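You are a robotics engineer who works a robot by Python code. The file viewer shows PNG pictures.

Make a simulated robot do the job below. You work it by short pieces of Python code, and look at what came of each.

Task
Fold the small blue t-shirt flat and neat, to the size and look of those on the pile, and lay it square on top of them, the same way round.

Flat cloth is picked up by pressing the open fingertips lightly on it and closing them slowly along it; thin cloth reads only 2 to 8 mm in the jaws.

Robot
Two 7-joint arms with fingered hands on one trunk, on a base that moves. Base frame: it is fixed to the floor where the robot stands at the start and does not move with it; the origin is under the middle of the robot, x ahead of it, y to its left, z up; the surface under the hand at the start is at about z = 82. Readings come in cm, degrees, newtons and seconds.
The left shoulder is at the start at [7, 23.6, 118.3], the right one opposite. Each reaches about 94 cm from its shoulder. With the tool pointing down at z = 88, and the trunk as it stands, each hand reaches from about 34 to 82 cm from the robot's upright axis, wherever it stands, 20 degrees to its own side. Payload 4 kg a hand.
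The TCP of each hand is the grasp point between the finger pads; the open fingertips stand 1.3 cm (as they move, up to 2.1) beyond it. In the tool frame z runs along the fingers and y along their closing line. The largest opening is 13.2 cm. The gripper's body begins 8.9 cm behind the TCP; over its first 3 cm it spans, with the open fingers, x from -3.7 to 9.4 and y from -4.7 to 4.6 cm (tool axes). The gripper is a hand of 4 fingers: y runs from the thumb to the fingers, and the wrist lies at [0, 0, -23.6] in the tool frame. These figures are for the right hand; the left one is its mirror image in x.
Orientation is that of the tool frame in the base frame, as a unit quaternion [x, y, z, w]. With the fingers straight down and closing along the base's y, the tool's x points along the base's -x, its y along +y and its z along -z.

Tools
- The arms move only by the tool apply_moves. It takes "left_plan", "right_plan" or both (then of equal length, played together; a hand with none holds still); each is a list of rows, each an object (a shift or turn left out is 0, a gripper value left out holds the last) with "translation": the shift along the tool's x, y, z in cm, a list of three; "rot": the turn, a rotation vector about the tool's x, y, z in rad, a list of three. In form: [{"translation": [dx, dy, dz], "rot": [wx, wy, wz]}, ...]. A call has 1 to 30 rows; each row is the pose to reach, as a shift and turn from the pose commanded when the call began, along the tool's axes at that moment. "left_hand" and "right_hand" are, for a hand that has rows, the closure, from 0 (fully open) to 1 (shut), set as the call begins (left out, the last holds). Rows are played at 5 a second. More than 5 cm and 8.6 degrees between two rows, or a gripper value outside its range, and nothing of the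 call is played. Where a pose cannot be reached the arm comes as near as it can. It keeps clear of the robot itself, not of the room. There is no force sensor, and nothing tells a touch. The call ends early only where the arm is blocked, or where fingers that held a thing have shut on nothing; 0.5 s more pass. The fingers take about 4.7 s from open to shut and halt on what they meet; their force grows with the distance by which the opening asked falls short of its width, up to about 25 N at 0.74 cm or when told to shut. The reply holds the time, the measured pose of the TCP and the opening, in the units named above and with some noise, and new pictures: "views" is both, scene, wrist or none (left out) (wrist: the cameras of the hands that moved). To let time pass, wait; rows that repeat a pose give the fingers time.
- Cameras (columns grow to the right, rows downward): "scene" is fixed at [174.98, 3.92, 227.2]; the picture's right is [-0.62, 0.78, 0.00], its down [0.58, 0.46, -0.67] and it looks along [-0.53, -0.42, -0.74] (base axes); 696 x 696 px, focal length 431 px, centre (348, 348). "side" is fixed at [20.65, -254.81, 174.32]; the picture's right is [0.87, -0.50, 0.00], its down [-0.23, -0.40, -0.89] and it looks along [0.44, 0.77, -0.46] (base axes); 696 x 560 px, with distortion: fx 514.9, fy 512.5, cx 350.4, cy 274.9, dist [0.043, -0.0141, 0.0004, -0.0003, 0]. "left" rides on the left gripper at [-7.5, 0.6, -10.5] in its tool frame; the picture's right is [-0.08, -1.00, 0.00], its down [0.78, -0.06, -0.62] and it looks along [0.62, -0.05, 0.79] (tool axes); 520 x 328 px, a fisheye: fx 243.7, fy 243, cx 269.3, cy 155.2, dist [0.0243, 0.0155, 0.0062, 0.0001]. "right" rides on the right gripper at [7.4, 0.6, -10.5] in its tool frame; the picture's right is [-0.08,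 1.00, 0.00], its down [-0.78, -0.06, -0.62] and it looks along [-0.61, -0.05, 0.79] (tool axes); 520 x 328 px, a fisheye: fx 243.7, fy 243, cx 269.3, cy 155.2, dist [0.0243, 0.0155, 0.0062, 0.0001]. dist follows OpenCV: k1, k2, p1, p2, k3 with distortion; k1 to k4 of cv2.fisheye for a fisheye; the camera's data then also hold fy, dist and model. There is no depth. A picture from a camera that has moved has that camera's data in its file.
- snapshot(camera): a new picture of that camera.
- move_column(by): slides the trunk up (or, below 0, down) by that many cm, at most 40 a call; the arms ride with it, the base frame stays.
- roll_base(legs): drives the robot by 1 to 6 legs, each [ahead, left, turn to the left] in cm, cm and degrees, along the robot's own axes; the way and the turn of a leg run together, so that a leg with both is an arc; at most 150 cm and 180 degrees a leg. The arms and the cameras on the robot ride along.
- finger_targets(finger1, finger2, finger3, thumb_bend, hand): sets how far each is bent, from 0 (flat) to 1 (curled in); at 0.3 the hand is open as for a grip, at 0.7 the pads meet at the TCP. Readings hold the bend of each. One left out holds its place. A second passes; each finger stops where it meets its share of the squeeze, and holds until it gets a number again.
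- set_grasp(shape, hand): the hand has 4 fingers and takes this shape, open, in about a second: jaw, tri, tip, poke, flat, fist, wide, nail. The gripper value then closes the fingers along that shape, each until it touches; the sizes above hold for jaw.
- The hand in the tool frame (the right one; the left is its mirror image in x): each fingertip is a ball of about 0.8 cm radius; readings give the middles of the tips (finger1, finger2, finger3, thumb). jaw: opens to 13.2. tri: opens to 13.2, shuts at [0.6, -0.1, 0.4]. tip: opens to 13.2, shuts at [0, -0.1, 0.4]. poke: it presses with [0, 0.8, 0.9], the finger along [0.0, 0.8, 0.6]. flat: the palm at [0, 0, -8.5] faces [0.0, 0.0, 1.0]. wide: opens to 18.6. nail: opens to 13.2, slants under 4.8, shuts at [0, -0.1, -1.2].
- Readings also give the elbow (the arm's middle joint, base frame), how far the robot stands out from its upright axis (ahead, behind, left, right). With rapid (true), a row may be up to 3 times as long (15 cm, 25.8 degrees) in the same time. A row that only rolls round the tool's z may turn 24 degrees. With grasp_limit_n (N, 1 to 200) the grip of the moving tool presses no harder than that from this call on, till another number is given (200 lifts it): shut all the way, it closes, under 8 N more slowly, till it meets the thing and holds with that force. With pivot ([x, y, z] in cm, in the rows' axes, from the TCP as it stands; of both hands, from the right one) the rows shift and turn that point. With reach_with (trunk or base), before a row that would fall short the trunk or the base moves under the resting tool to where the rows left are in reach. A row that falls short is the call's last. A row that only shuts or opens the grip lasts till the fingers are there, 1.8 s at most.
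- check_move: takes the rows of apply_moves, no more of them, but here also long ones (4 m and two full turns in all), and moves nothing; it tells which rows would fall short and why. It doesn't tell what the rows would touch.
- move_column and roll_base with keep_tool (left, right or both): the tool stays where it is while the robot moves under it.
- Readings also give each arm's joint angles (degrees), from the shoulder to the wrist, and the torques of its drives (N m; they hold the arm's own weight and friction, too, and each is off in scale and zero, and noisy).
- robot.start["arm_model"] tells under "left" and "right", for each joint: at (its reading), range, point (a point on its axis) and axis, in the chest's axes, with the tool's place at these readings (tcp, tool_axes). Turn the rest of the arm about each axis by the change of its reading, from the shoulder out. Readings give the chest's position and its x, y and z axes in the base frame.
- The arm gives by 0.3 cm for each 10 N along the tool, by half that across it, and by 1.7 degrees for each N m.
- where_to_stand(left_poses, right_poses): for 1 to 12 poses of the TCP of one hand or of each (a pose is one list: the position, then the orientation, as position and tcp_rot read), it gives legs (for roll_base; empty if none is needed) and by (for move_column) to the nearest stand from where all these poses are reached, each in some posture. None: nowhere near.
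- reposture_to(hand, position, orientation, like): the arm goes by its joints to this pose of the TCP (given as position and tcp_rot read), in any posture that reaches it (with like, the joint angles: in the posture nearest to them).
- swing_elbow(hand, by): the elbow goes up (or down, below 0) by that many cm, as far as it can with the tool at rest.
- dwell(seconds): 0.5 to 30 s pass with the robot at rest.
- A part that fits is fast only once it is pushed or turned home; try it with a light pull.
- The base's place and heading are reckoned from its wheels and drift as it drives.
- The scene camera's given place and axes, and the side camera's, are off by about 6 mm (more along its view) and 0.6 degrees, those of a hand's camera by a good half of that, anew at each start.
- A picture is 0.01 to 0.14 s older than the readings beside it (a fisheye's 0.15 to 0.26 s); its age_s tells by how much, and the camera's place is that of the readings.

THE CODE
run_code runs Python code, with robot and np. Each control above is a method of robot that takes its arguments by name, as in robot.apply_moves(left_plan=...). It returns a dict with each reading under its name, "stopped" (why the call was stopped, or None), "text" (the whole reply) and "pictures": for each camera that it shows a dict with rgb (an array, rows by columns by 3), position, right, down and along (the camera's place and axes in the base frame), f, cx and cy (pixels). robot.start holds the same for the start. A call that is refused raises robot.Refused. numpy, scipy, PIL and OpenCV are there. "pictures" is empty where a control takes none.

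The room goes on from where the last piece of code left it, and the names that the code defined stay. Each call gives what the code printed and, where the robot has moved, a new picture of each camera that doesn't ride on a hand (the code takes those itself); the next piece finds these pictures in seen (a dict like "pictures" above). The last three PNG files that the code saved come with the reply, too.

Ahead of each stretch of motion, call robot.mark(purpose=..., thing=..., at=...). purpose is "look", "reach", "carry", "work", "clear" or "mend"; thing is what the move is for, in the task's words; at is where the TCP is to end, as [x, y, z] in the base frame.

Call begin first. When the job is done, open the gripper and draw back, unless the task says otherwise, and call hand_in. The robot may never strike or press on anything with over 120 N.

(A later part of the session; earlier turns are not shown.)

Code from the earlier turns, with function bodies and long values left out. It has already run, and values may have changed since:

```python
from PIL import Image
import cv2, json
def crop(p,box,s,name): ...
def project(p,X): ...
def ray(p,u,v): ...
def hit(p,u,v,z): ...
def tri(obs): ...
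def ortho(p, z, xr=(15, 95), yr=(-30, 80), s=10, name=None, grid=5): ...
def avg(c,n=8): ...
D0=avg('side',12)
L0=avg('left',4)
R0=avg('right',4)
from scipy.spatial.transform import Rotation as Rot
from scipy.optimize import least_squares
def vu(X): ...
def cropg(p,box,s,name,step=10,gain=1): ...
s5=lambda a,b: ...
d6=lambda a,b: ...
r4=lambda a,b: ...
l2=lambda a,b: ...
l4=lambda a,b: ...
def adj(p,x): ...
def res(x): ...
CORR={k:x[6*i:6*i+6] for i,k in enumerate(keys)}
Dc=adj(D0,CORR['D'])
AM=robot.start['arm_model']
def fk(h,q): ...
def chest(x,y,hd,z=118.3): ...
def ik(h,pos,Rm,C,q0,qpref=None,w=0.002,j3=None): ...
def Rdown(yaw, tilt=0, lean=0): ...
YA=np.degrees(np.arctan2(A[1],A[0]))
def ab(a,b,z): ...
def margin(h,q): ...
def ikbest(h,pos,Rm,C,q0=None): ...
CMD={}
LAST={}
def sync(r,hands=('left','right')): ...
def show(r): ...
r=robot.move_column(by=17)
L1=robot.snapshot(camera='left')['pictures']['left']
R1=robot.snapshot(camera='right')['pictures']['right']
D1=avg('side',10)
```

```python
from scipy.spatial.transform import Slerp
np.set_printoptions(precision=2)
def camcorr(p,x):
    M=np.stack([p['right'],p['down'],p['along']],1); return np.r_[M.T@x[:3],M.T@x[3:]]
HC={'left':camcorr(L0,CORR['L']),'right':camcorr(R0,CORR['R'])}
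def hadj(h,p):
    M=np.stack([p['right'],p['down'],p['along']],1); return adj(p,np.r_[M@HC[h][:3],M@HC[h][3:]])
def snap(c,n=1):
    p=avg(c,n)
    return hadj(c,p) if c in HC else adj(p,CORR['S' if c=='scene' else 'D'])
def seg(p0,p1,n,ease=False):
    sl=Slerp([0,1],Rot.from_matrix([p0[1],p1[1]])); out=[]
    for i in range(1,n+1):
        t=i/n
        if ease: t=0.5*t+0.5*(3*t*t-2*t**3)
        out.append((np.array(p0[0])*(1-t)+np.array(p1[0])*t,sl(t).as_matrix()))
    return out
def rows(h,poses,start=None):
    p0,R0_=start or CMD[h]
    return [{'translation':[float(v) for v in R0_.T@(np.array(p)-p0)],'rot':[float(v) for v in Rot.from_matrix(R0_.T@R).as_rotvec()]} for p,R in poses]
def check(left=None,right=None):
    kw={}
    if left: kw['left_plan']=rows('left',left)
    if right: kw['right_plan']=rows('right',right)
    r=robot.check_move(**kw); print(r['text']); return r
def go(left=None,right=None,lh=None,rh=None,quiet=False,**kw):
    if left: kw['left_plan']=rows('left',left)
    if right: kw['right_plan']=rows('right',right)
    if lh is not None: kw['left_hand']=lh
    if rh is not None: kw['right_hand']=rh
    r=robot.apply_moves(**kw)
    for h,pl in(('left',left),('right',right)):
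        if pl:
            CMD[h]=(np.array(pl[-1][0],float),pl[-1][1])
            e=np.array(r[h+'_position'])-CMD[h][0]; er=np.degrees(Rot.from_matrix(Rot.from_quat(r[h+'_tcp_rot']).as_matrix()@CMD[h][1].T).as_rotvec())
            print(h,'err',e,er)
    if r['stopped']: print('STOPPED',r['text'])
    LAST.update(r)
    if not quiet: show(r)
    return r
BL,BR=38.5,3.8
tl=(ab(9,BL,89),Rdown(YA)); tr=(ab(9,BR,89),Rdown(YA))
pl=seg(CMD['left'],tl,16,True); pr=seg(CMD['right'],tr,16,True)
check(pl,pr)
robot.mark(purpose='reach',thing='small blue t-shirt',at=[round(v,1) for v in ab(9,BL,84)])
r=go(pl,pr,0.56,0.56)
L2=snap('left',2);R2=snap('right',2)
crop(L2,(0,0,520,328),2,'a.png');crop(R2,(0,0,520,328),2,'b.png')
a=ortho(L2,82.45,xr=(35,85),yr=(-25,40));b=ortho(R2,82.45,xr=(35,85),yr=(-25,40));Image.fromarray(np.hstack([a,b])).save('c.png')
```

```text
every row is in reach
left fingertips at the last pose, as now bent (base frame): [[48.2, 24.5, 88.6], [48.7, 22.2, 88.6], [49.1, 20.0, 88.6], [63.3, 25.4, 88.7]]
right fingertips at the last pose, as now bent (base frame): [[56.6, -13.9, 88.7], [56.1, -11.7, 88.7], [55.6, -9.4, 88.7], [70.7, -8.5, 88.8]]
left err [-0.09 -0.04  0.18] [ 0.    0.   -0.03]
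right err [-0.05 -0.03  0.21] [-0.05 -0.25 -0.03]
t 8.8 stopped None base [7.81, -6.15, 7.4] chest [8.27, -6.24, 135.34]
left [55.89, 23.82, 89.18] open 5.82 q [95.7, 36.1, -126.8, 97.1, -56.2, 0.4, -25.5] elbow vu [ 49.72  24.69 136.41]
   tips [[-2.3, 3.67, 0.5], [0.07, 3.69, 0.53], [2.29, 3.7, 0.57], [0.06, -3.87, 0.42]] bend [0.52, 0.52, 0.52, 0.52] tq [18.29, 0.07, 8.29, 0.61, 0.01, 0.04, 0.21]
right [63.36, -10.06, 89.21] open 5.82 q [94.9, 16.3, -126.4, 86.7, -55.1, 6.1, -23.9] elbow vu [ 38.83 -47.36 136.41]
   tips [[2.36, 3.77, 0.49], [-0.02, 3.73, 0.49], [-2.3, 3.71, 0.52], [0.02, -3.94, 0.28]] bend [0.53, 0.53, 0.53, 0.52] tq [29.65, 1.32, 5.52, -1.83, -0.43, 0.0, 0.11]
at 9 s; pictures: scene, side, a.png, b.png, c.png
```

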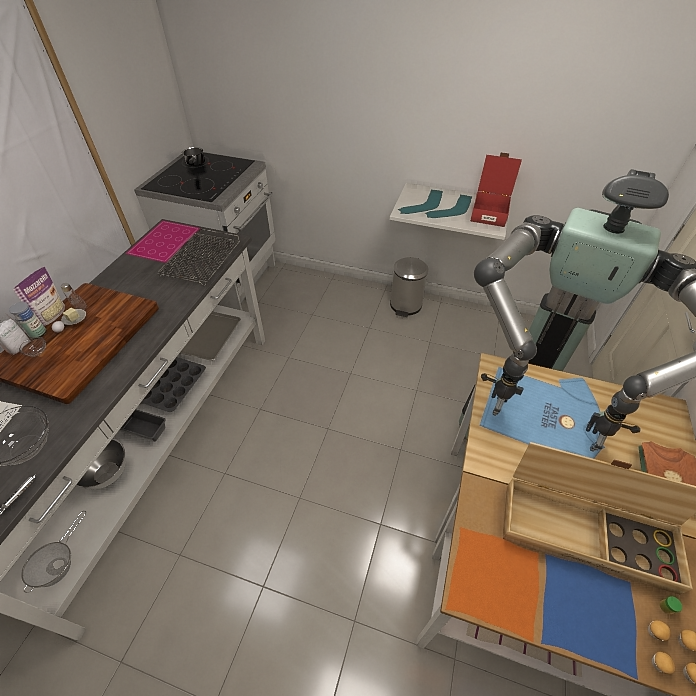

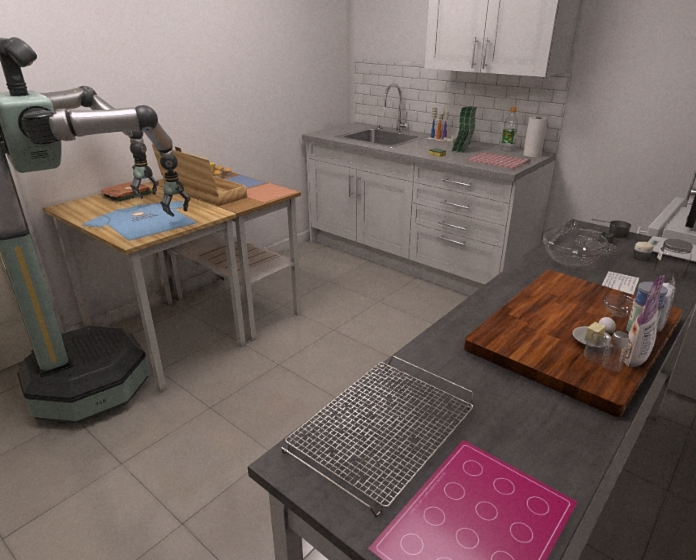

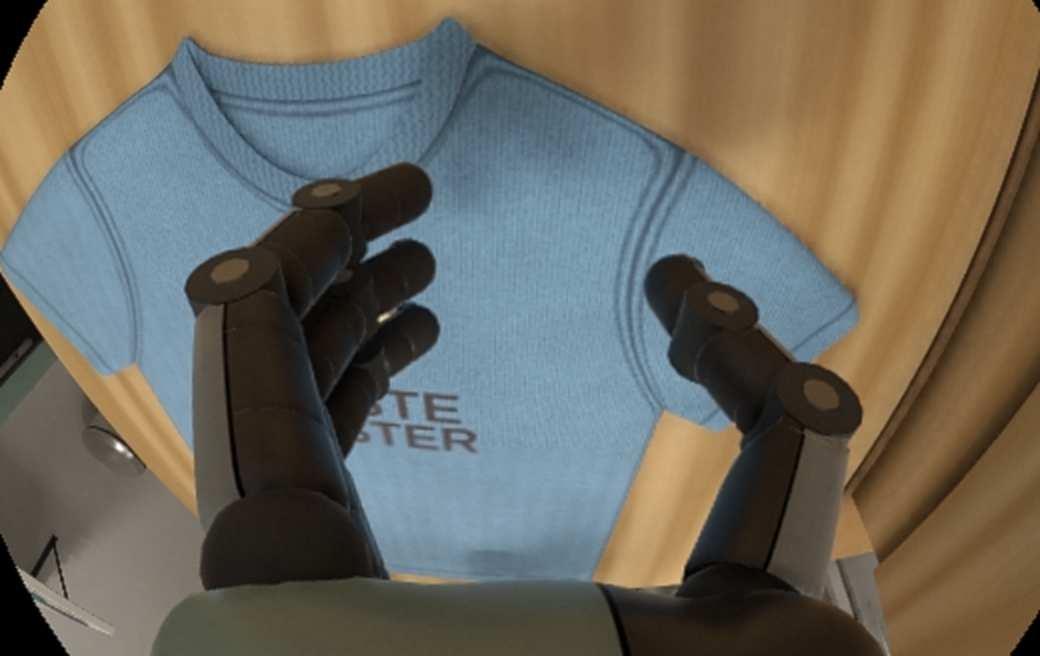

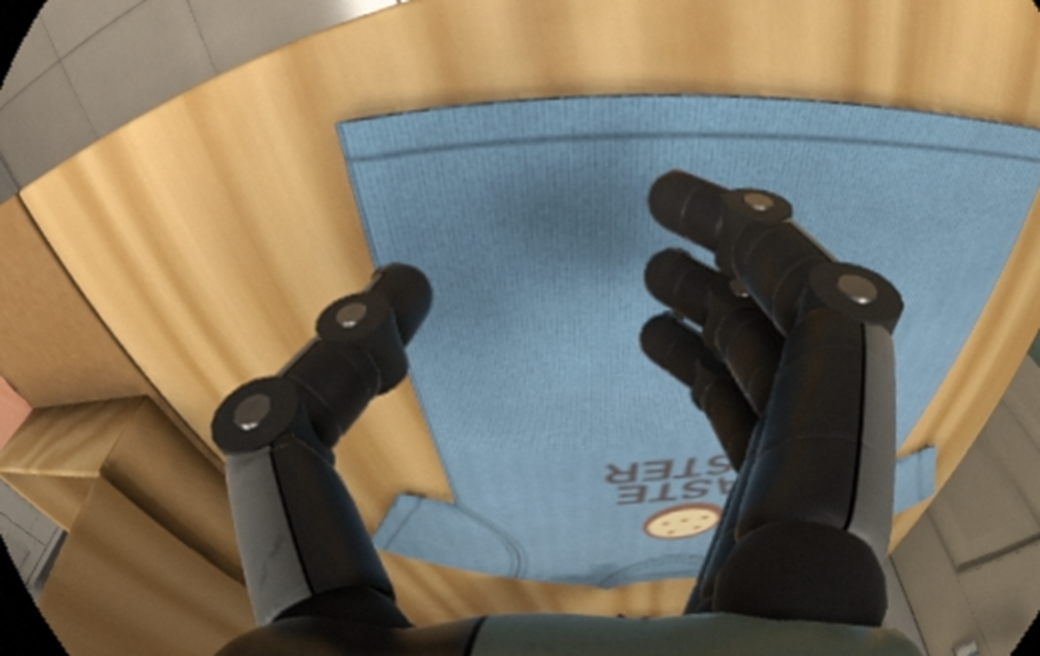

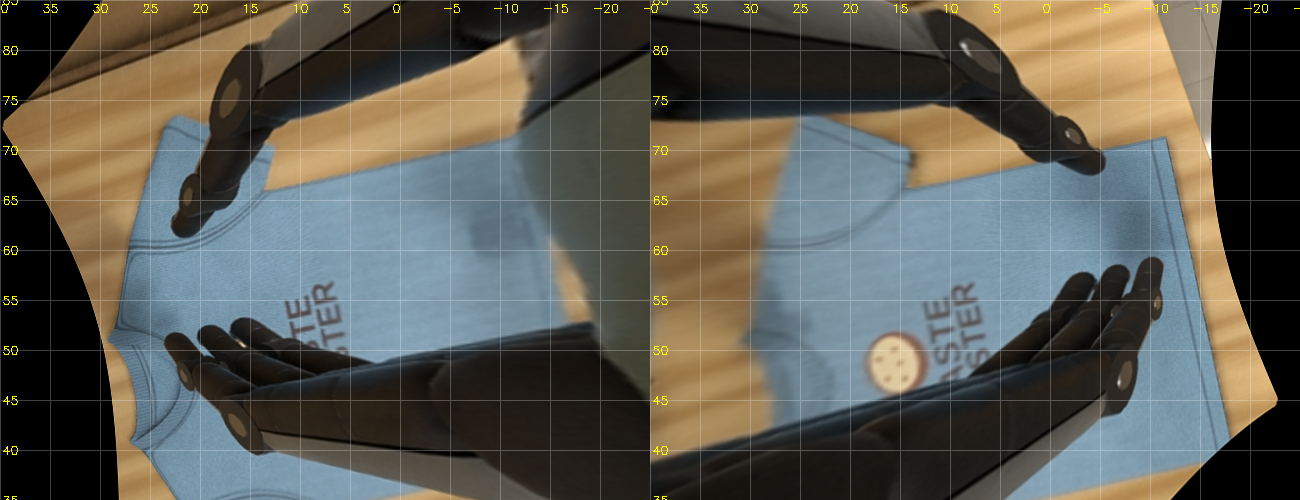

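```python
zs=[87.3,85.8,84.8,84.1,83.7,83.5]
r=go([(ab(9,BL,z),Rdown(YA)) for z in zs],[(ab(9,BR,z),Rdown(YA)) for z in zs])
def two(name='a.png',s=1.3):
    l=snap('left');r=snap('right'); im=Image.fromarray(np.hstack([l['rgb'],r['rgb']])); im.resize((int(im.width*s),int(im.height*s)),Image.LANCZOS).save(name); return l,r
l,rr=two()
```

```text
left err [-0.06 -0.06  0.2 ] [-0.09  0.07 -0.03]
right err [-0.04 -0.02  0.21] [-0.05 -0.25 -0.03]
t 10.5 stopped None base [7.81, -6.15, 7.4] chest [8.23, -6.23, 135.21]
left [55.92, 23.8, 83.7] open 5.82 q [87.3, 34.5, -124.6, 90.6, -53.9, -2.7, -29.3] elbow vu [ 49.93  23.77 131.99]
   tips [[-2.3, 3.67, 0.5], [0.07, 3.69, 0.53], [2.29, 3.7, 0.57], [0.06, -3.87, 0.42]] bend [0.52, 0.52, 0.52, 0.52] tq [17.97, 0.37, 7.51, 0.95, 0.09, 0.01, 0.17]
right [63.37, -10.05, 83.71] open 5.84 q [88.6, 13.9, -128.3, 80.2, -51.6, 4.4, -26.4] elbow vu [ 39.25 -46.13 132.5 ]
   tips [[2.36, 3.77, 0.49], [-0.02, 3.73, 0.49], [-2.3, 3.71, 0.52], [0.02, -3.94, 0.28]] bend [0.53, 0.53, 0.53, 0.52] tq [28.42, 0.83, 4.27, -1.55, -0.35, 0.07, 0.07]
at 10 s; pictures: scene, side, a.png
```

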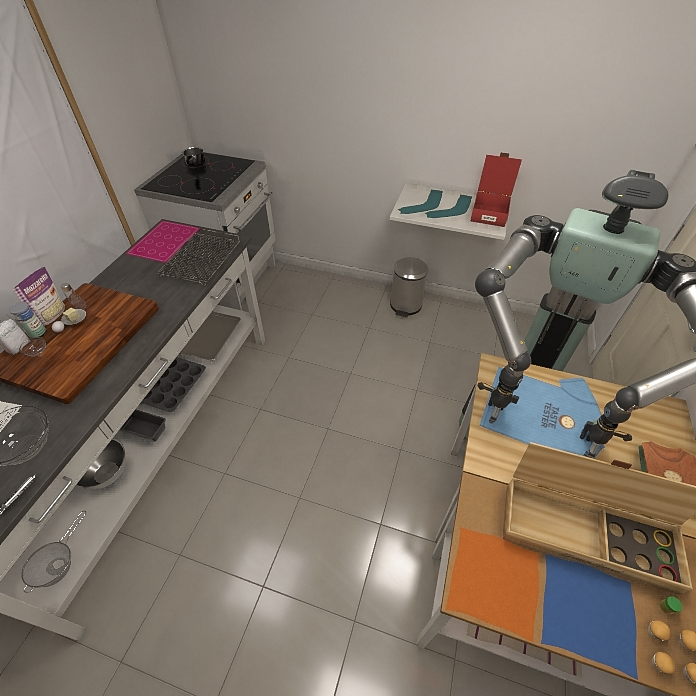

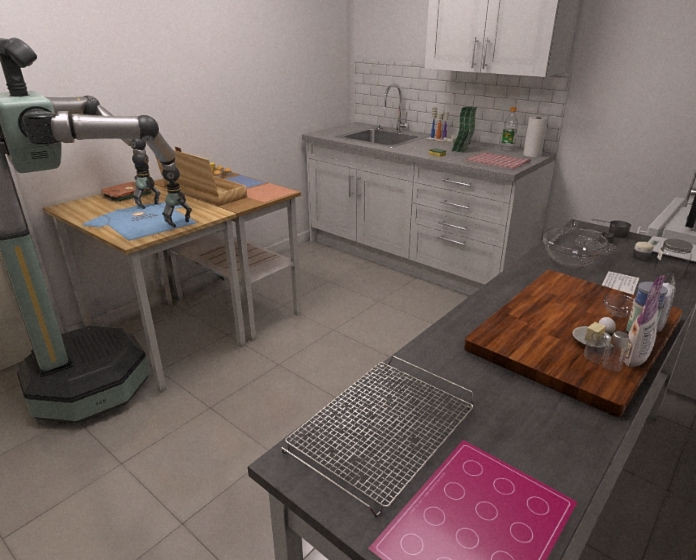

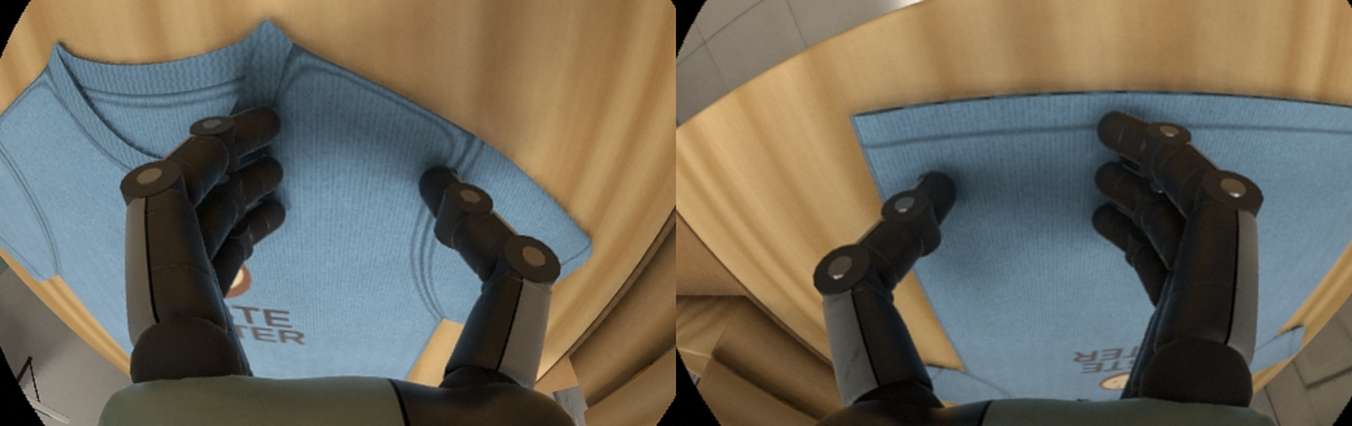

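```python
L3=snap('left',4);R3=snap('right',4)
def zfit(p,q,xr,yr,zs=np.arange(81,84,.1)):
    out=[]
    for z in zs:
        a=cv2.cvtColor(ortho(p,z,xr,yr,s=20,grid=0),cv2.COLOR_RGB2GRAY).astype(np.float32); b=cv2.cvtColor(ortho(q,z,xr,yr,s=20,grid=0),cv2.COLOR_RGB2GRAY).astype(np.float32)
        a=cv2.GaussianBlur(a,(0,0),1.5)-cv2.GaussianBlur(a,(0,0),8); b=cv2.GaussianBlur(b,(0,0),1.5)-cv2.GaussianBlur(b,(0,0),8)
        out.append(np.corrcoef(a.ravel(),b.ravel())[0,1])
    return zs[np.argmax(out)].round(2),round(max(out),2)
print('L',zfit(L2,L3,(52,62),(25,30)),zfit(L2,L3,(40,50),(24.5,30)))
print('R',zfit(R2,R3,(64,73),(-14,-10)),zfit(R2,R3,(50,58),(-18,-13.5)))
crop(L3,(20,0,260,150),5,'a.png');crop(R3,(110,50,350,170),5,'b.png')
```

```text
L (np.float64(81.3), np.float64(0.87)) (np.float64(81.5), np.float64(0.07))
R (np.float64(81.8), np.float64(0.94)) (np.float64(81.7), np.float64(0.95))
at 10 s; pictures: a.png, b.png
```

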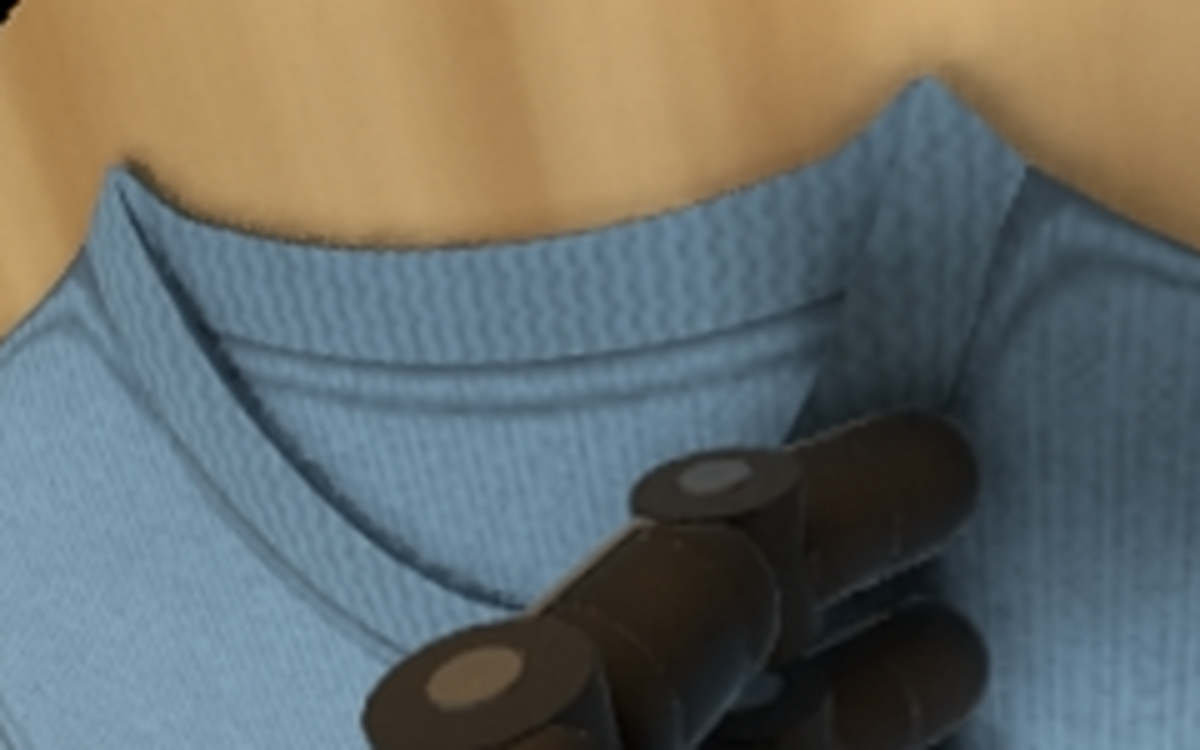

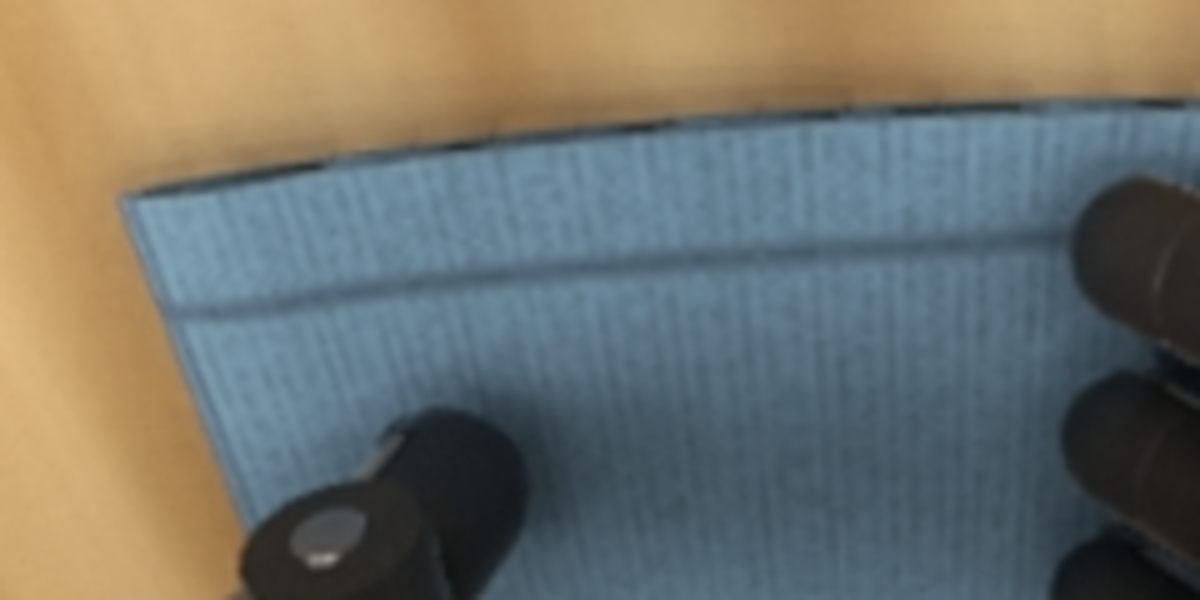

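```python
def tq(n=5):
    L=[robot.snapshot(camera='left') for i in range(n)]
    try: return {h:np.mean([l[h+'_joint torques'] for l in L],0) for h in('left','right')}
    except KeyError: return L[0].keys()
print(tq())
zs=[83.2,83.0]
r=go([(ab(9,BL,z),Rdown(YA)) for z in zs],[(ab(9,BR,z),Rdown(YA)) for z in zs])
print(tq())
l,rr=two()
```

```text
dict_keys(['stopped', 'text', 'taken', 'pictures'])
left err [-0.04 -0.05  0.64] [ 0.    0.   -0.03]
right err [-0.06 -0.01  0.63] [-0.07 -0.09 -0.03]
t 11.1 stopped None base [7.81, -6.15, 7.4] chest [7.95, -6.26, 135.22]
left [55.94, 23.81, 83.64] open 5.84 q [85.1, 35.2, -121.1, 89.5, -56.0, -3.9, -31.0] elbow vu [ 49.64  24.18 131.12]
   tips [[-2.3, 3.67, 0.5], [0.07, 3.69, 0.53], [2.29, 3.7, 0.57], [0.07, -3.91, 0.33]] bend [0.52, 0.52, 0.52, 0.53] tq [14.53, -0.21, 6.46, 1.05, 0.63, 0.06, 0.13]
right [63.35, -10.04, 83.63] open 5.87 q [88.3, 13.5, -128.3, 79.2, -51.5, 5.0, -26.9] elbow vu [ 39.3  -45.93 132.3 ]
   tips [[2.36, 3.77, 0.49], [-0.02, 3.73, 0.49], [-2.3, 3.71, 0.52], [0.02, -3.94, 0.28]] bend [0.53, 0.53, 0.53, 0.52] tq [24.49, 0.69, 3.15, -1.6, -0.09, -0.17, 0.02]
dict_keys(['stopped', 'text', 'taken', 'pictures'])
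at 11 s; pictures: scene, side, a.png
```

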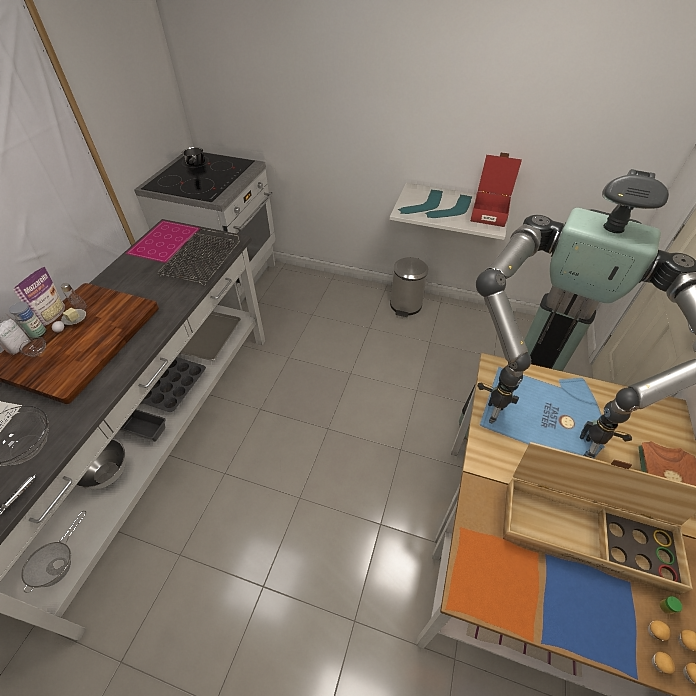

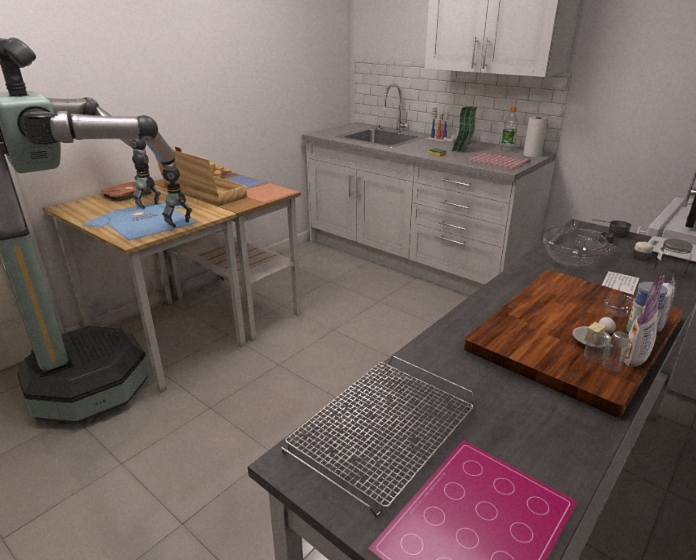

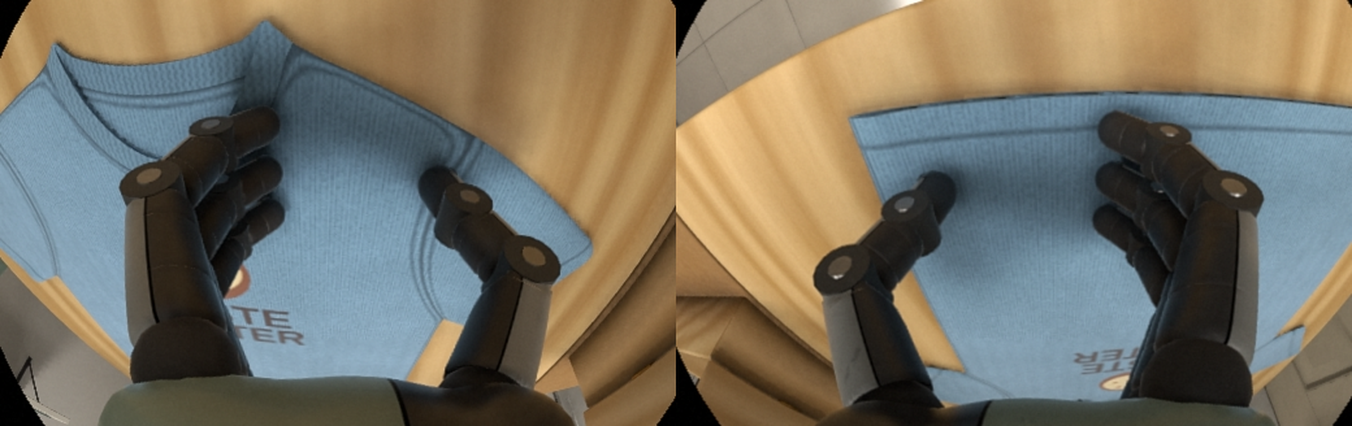

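```python
Rp=Rdown(YA,-1.2)
r=go([(ab(9,BL,83.05),Rp)]*4,[(ab(9,BR,83.05),Rp)]*4,0.78,0.78)
l,rr=two()
crop(l,(60,0,460,250),3,'b.png');crop(rr,(60,30,460,280),3,'c.png')
```

```text
left err [-0.06 -0.11  0.25] [ 0.06 -0.13 -0.03]
right err [-0.05 -0.04  0.25] [-0.11  0.01  0.14]
t 12.4 stopped None base [7.81, -6.16, 7.4] chest [8.22, -6.25, 135.16]
left [55.92, 23.75, 83.3] open 2.28 q [84.8, 34.8, -121.1, 88.5, -56.4, -2.6, -31.3] elbow vu [ 49.79  23.93 130.87]
   tips [[-2.37, 1.16, 0.16], [-0.11, 1.38, 0.25], [2.3, 1.16, 0.23], [0.03, -0.61, -0.45]] bend [0.69, 0.68, 0.69, 0.66] tq [17.45, 0.62, 7.29, 0.73, 0.11, -0.23, 0.19]
right [63.36, -10.07, 83.3] open 2.32 q [88.0, 13.1, -128.4, 78.0, -52.0, 6.5, -27.4] elbow vu [ 39.42 -45.64 132.  ]
   tips [[2.29, 1.29, 0.08], [-0.05, 1.43, 0.21], [-2.28, 1.18, 0.07], [0.03, -0.55, -0.42]] bend [0.69, 0.68, 0.69, 0.66] tq [28.79, 1.37, 4.36, -1.57, -0.43, -0.11, 0.16]
at 13 s; pictures: scene, side, a.png, b.png, c.png
```

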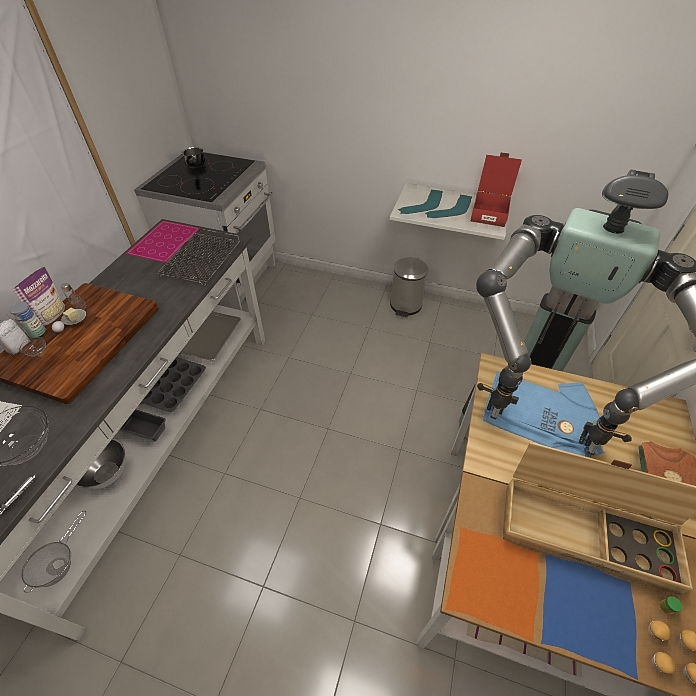

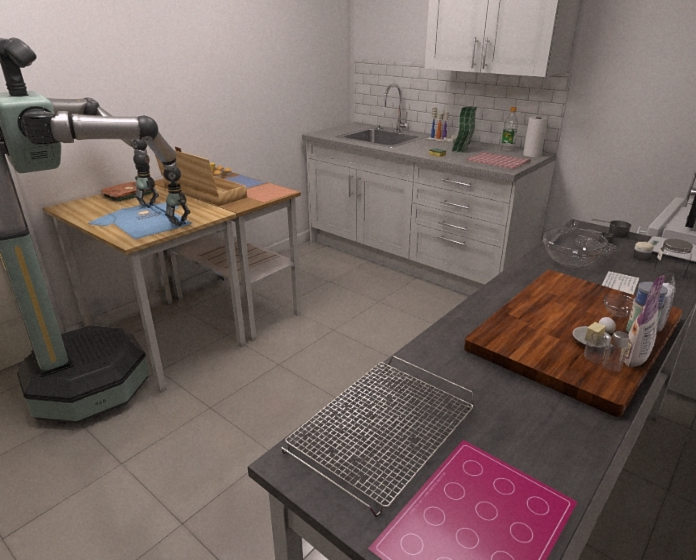

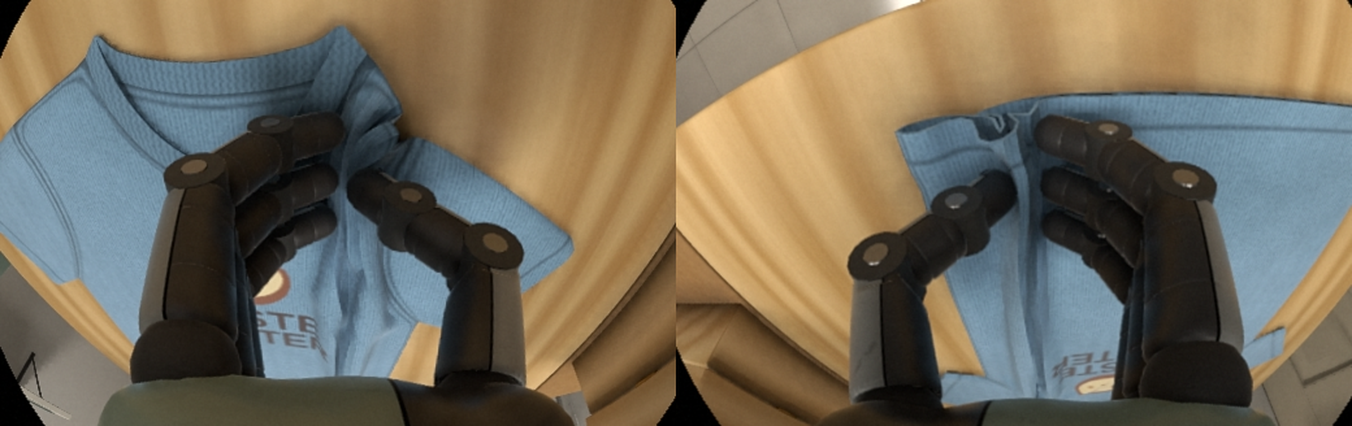

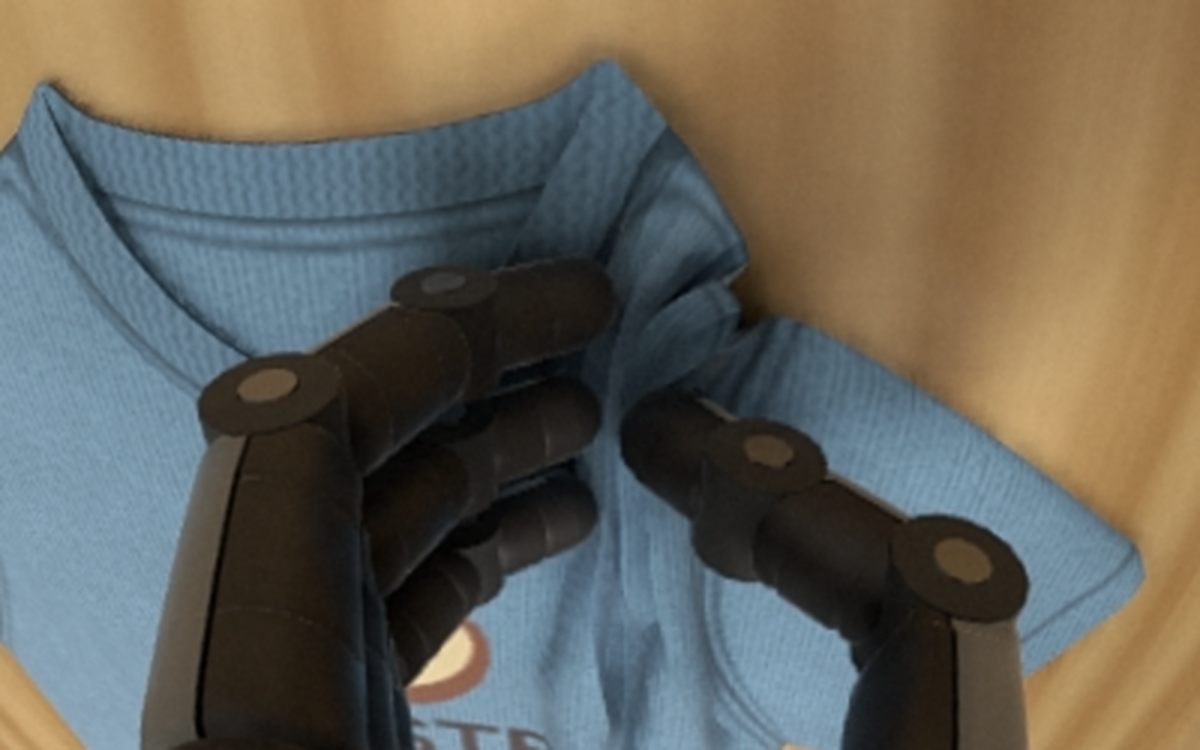

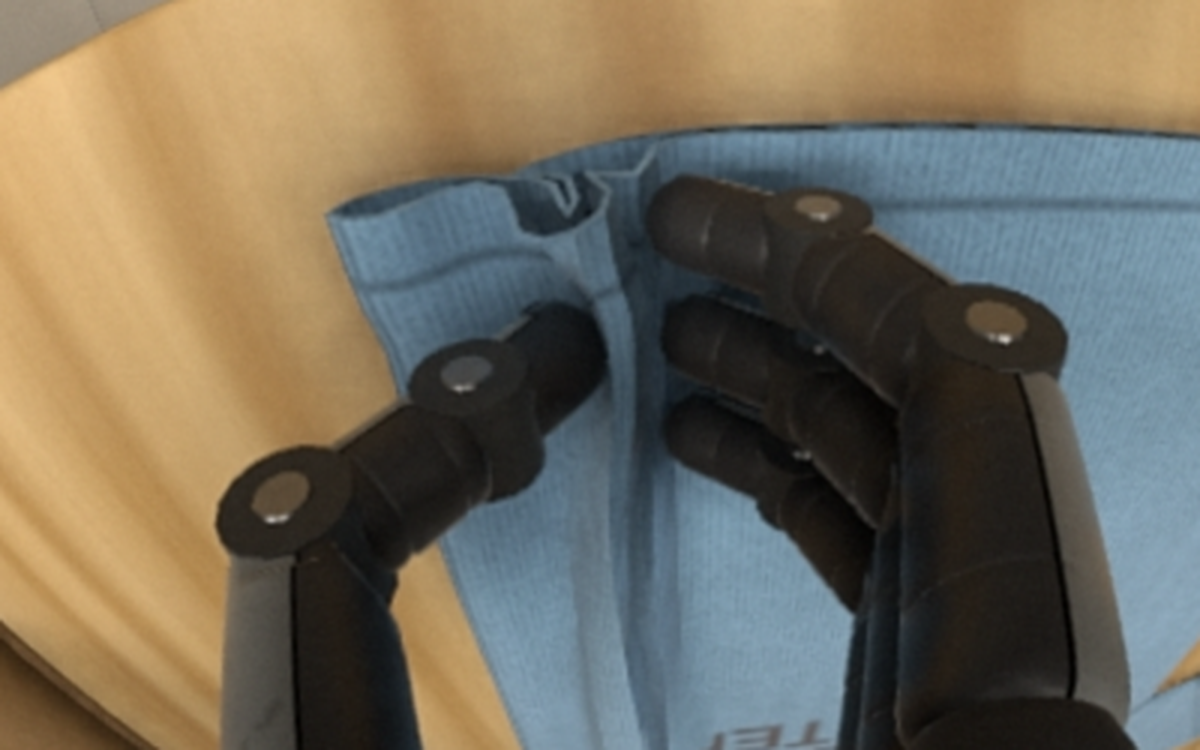

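```python
r=go([(ab(9,BL,83.05),Rp)]*5,[(ab(9,BR,83.05),Rp)]*5,1.0,1.0)
l,rr=two()
crop(l,(60,0,460,250),3,'b.png');crop(rr,(60,30,460,280),3,'c.png')
```

```text
left err [ 0.05 -0.13  0.49] [-0.1  -0.15 -0.02]
right err [ 0.   -0.02  0.45] [-0.11  0.01  0.14]
t 14.5 stopped None base [7.81, -6.15, 7.4] chest [8.13, -6.28, 135.21]
left [56.03, 23.73, 83.54] open 0.74 q [85.0, 34.8, -121.0, 88.5, -56.5, -2.4, -31.4] elbow vu [ 49.78  23.92 131.  ]
   tips [[-2.31, 0.4, 0.26], [0.01, 1.11, 0.39], [2.24, 0.52, 0.27], [-0.03, -0.6, 0.08]] bend [0.72, 0.68, 0.72, 0.69] tq [15.37, 0.96, 6.21, 1.02, 0.14, -0.2, 0.23]
right [63.41, -10.05, 83.5] open 0.76 q [88.1, 13.0, -128.4, 77.9, -52.1, 6.6, -27.5] elbow vu [ 39.41 -45.68 132.1 ]
   tips [[2.3, 0.01, 0.02], [0.01, 1.16, 0.41], [-2.3, 0.24, 0.2], [0.04, -0.58, 0.02]] bend [0.74, 0.68, 0.73, 0.69] tq [25.97, 1.29, 3.38, -1.15, -0.6, 0.03, 0.17]
at 15 s; pictures: scene, side, a.png, b.png, c.png
```

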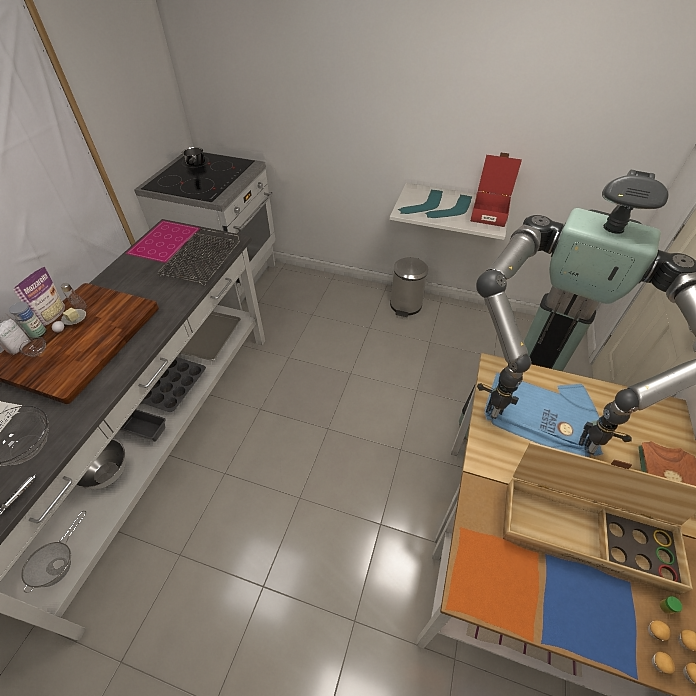

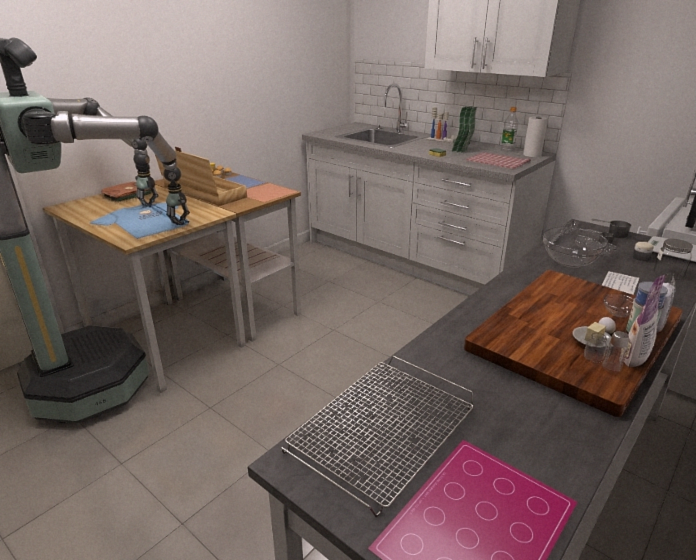

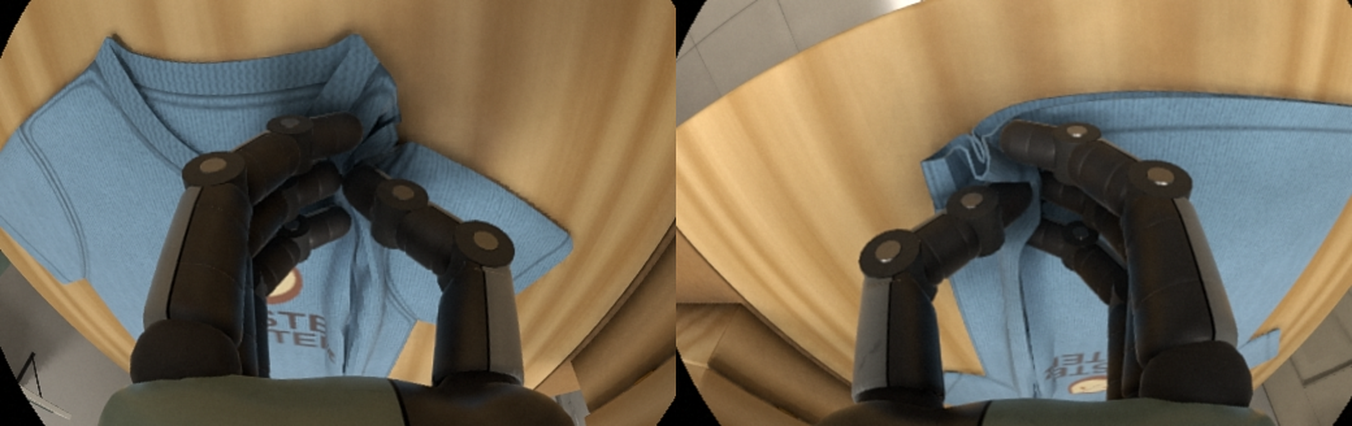

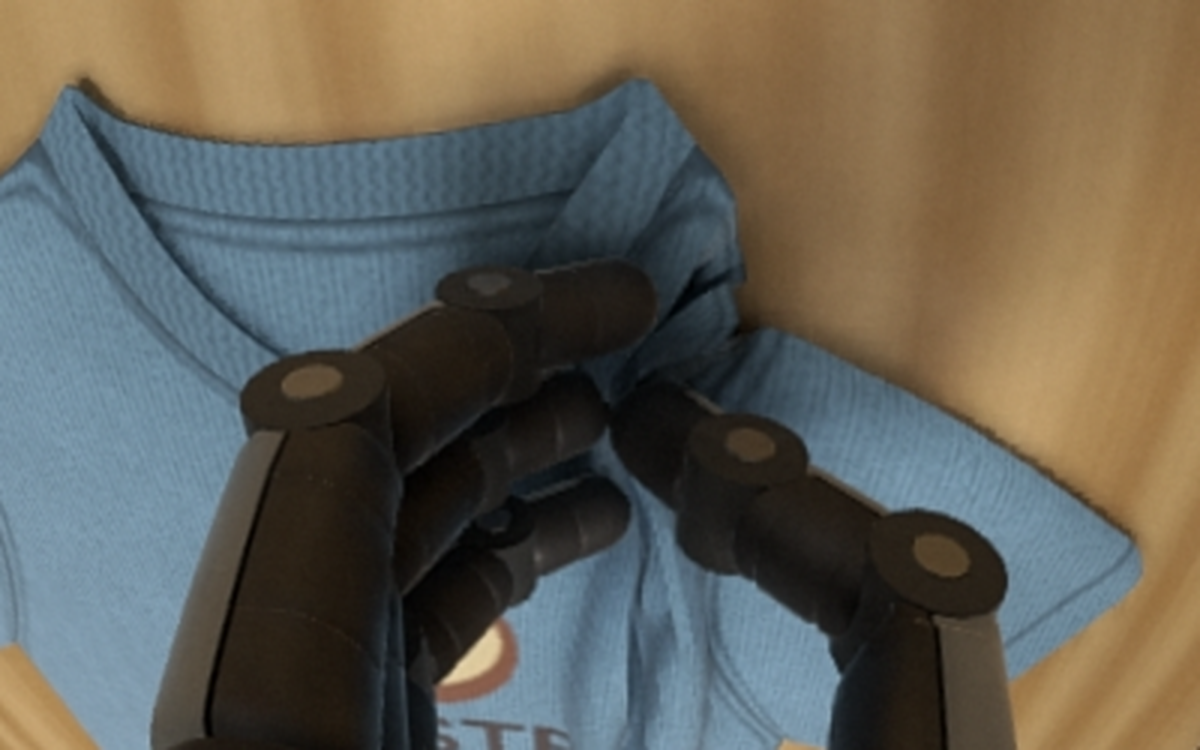

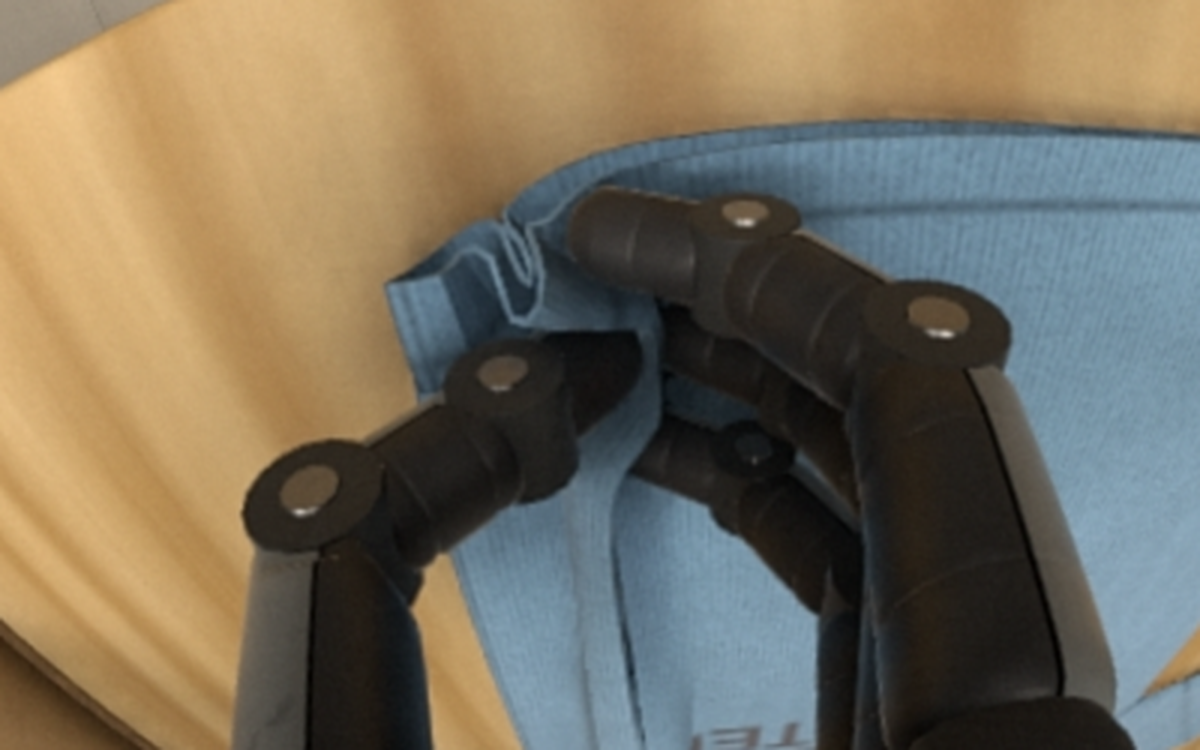

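```python
robot.mark(purpose='work',thing='small blue t-shirt',at=[round(v,1) for v in ab(-13,BL,84)])
pp=[(9.1,83.8),(9.3,85),(9.7,86.5),(10.2,88)]
r=go([(ab(a,BL,z),Rdown(YA)) for a,z in pp],[(ab(a,BR,z),Rdown(YA)) for a,z in pp])
l,rr=two()
crop(l,(60,0,460,250),3,'b.png');crop(rr,(60,30,460,280),3,'c.png')
```

```text
left err [-0.05 -0.07  0.14] [-0.16 -0.02 -0.03]
right err [-0.05 -0.    0.17] [-0.11  0.23  0.13]
t 15.8 stopped None base [7.81, -6.15, 7.4] chest [8.28, -6.2, 135.17]
left [57.1, 24.05, 88.14] open 0.0 q [89.8, 37.1, -119.0, 92.6, -60.7, -1.6, -30.0] elbow vu [ 49.56  25.06 133.61]
   tips [[-2.31, -0.45, -0.03], [-0.05, 1.18, 0.62], [2.33, -0.33, -0.02], [0.01, 0.24, -0.18]] bend [0.76, 0.67, 0.76, 0.77] tq [18.84, 0.43, 8.33, 0.61, -0.19, -0.06, 0.16]
right [64.53, -9.78, 88.17] open 0.28 q [93.1, 14.9, -126.1, 82.1, -55.4, 7.4, -26.4] elbow vu [ 39.16 -46.65 135.2 ]
   tips [[2.25, -0.31, 0.04], [0.03, 1.43, 0.66], [-2.26, 0.19, 0.19], [-0.03, -0.38, 0.04]] bend [0.75, 0.66, 0.73, 0.72] tq [30.1, 1.42, 4.68, -2.04, -0.6, -0.03, 0.08]
at 16 s; pictures: scene, side, a.png, b.png, c.png
```

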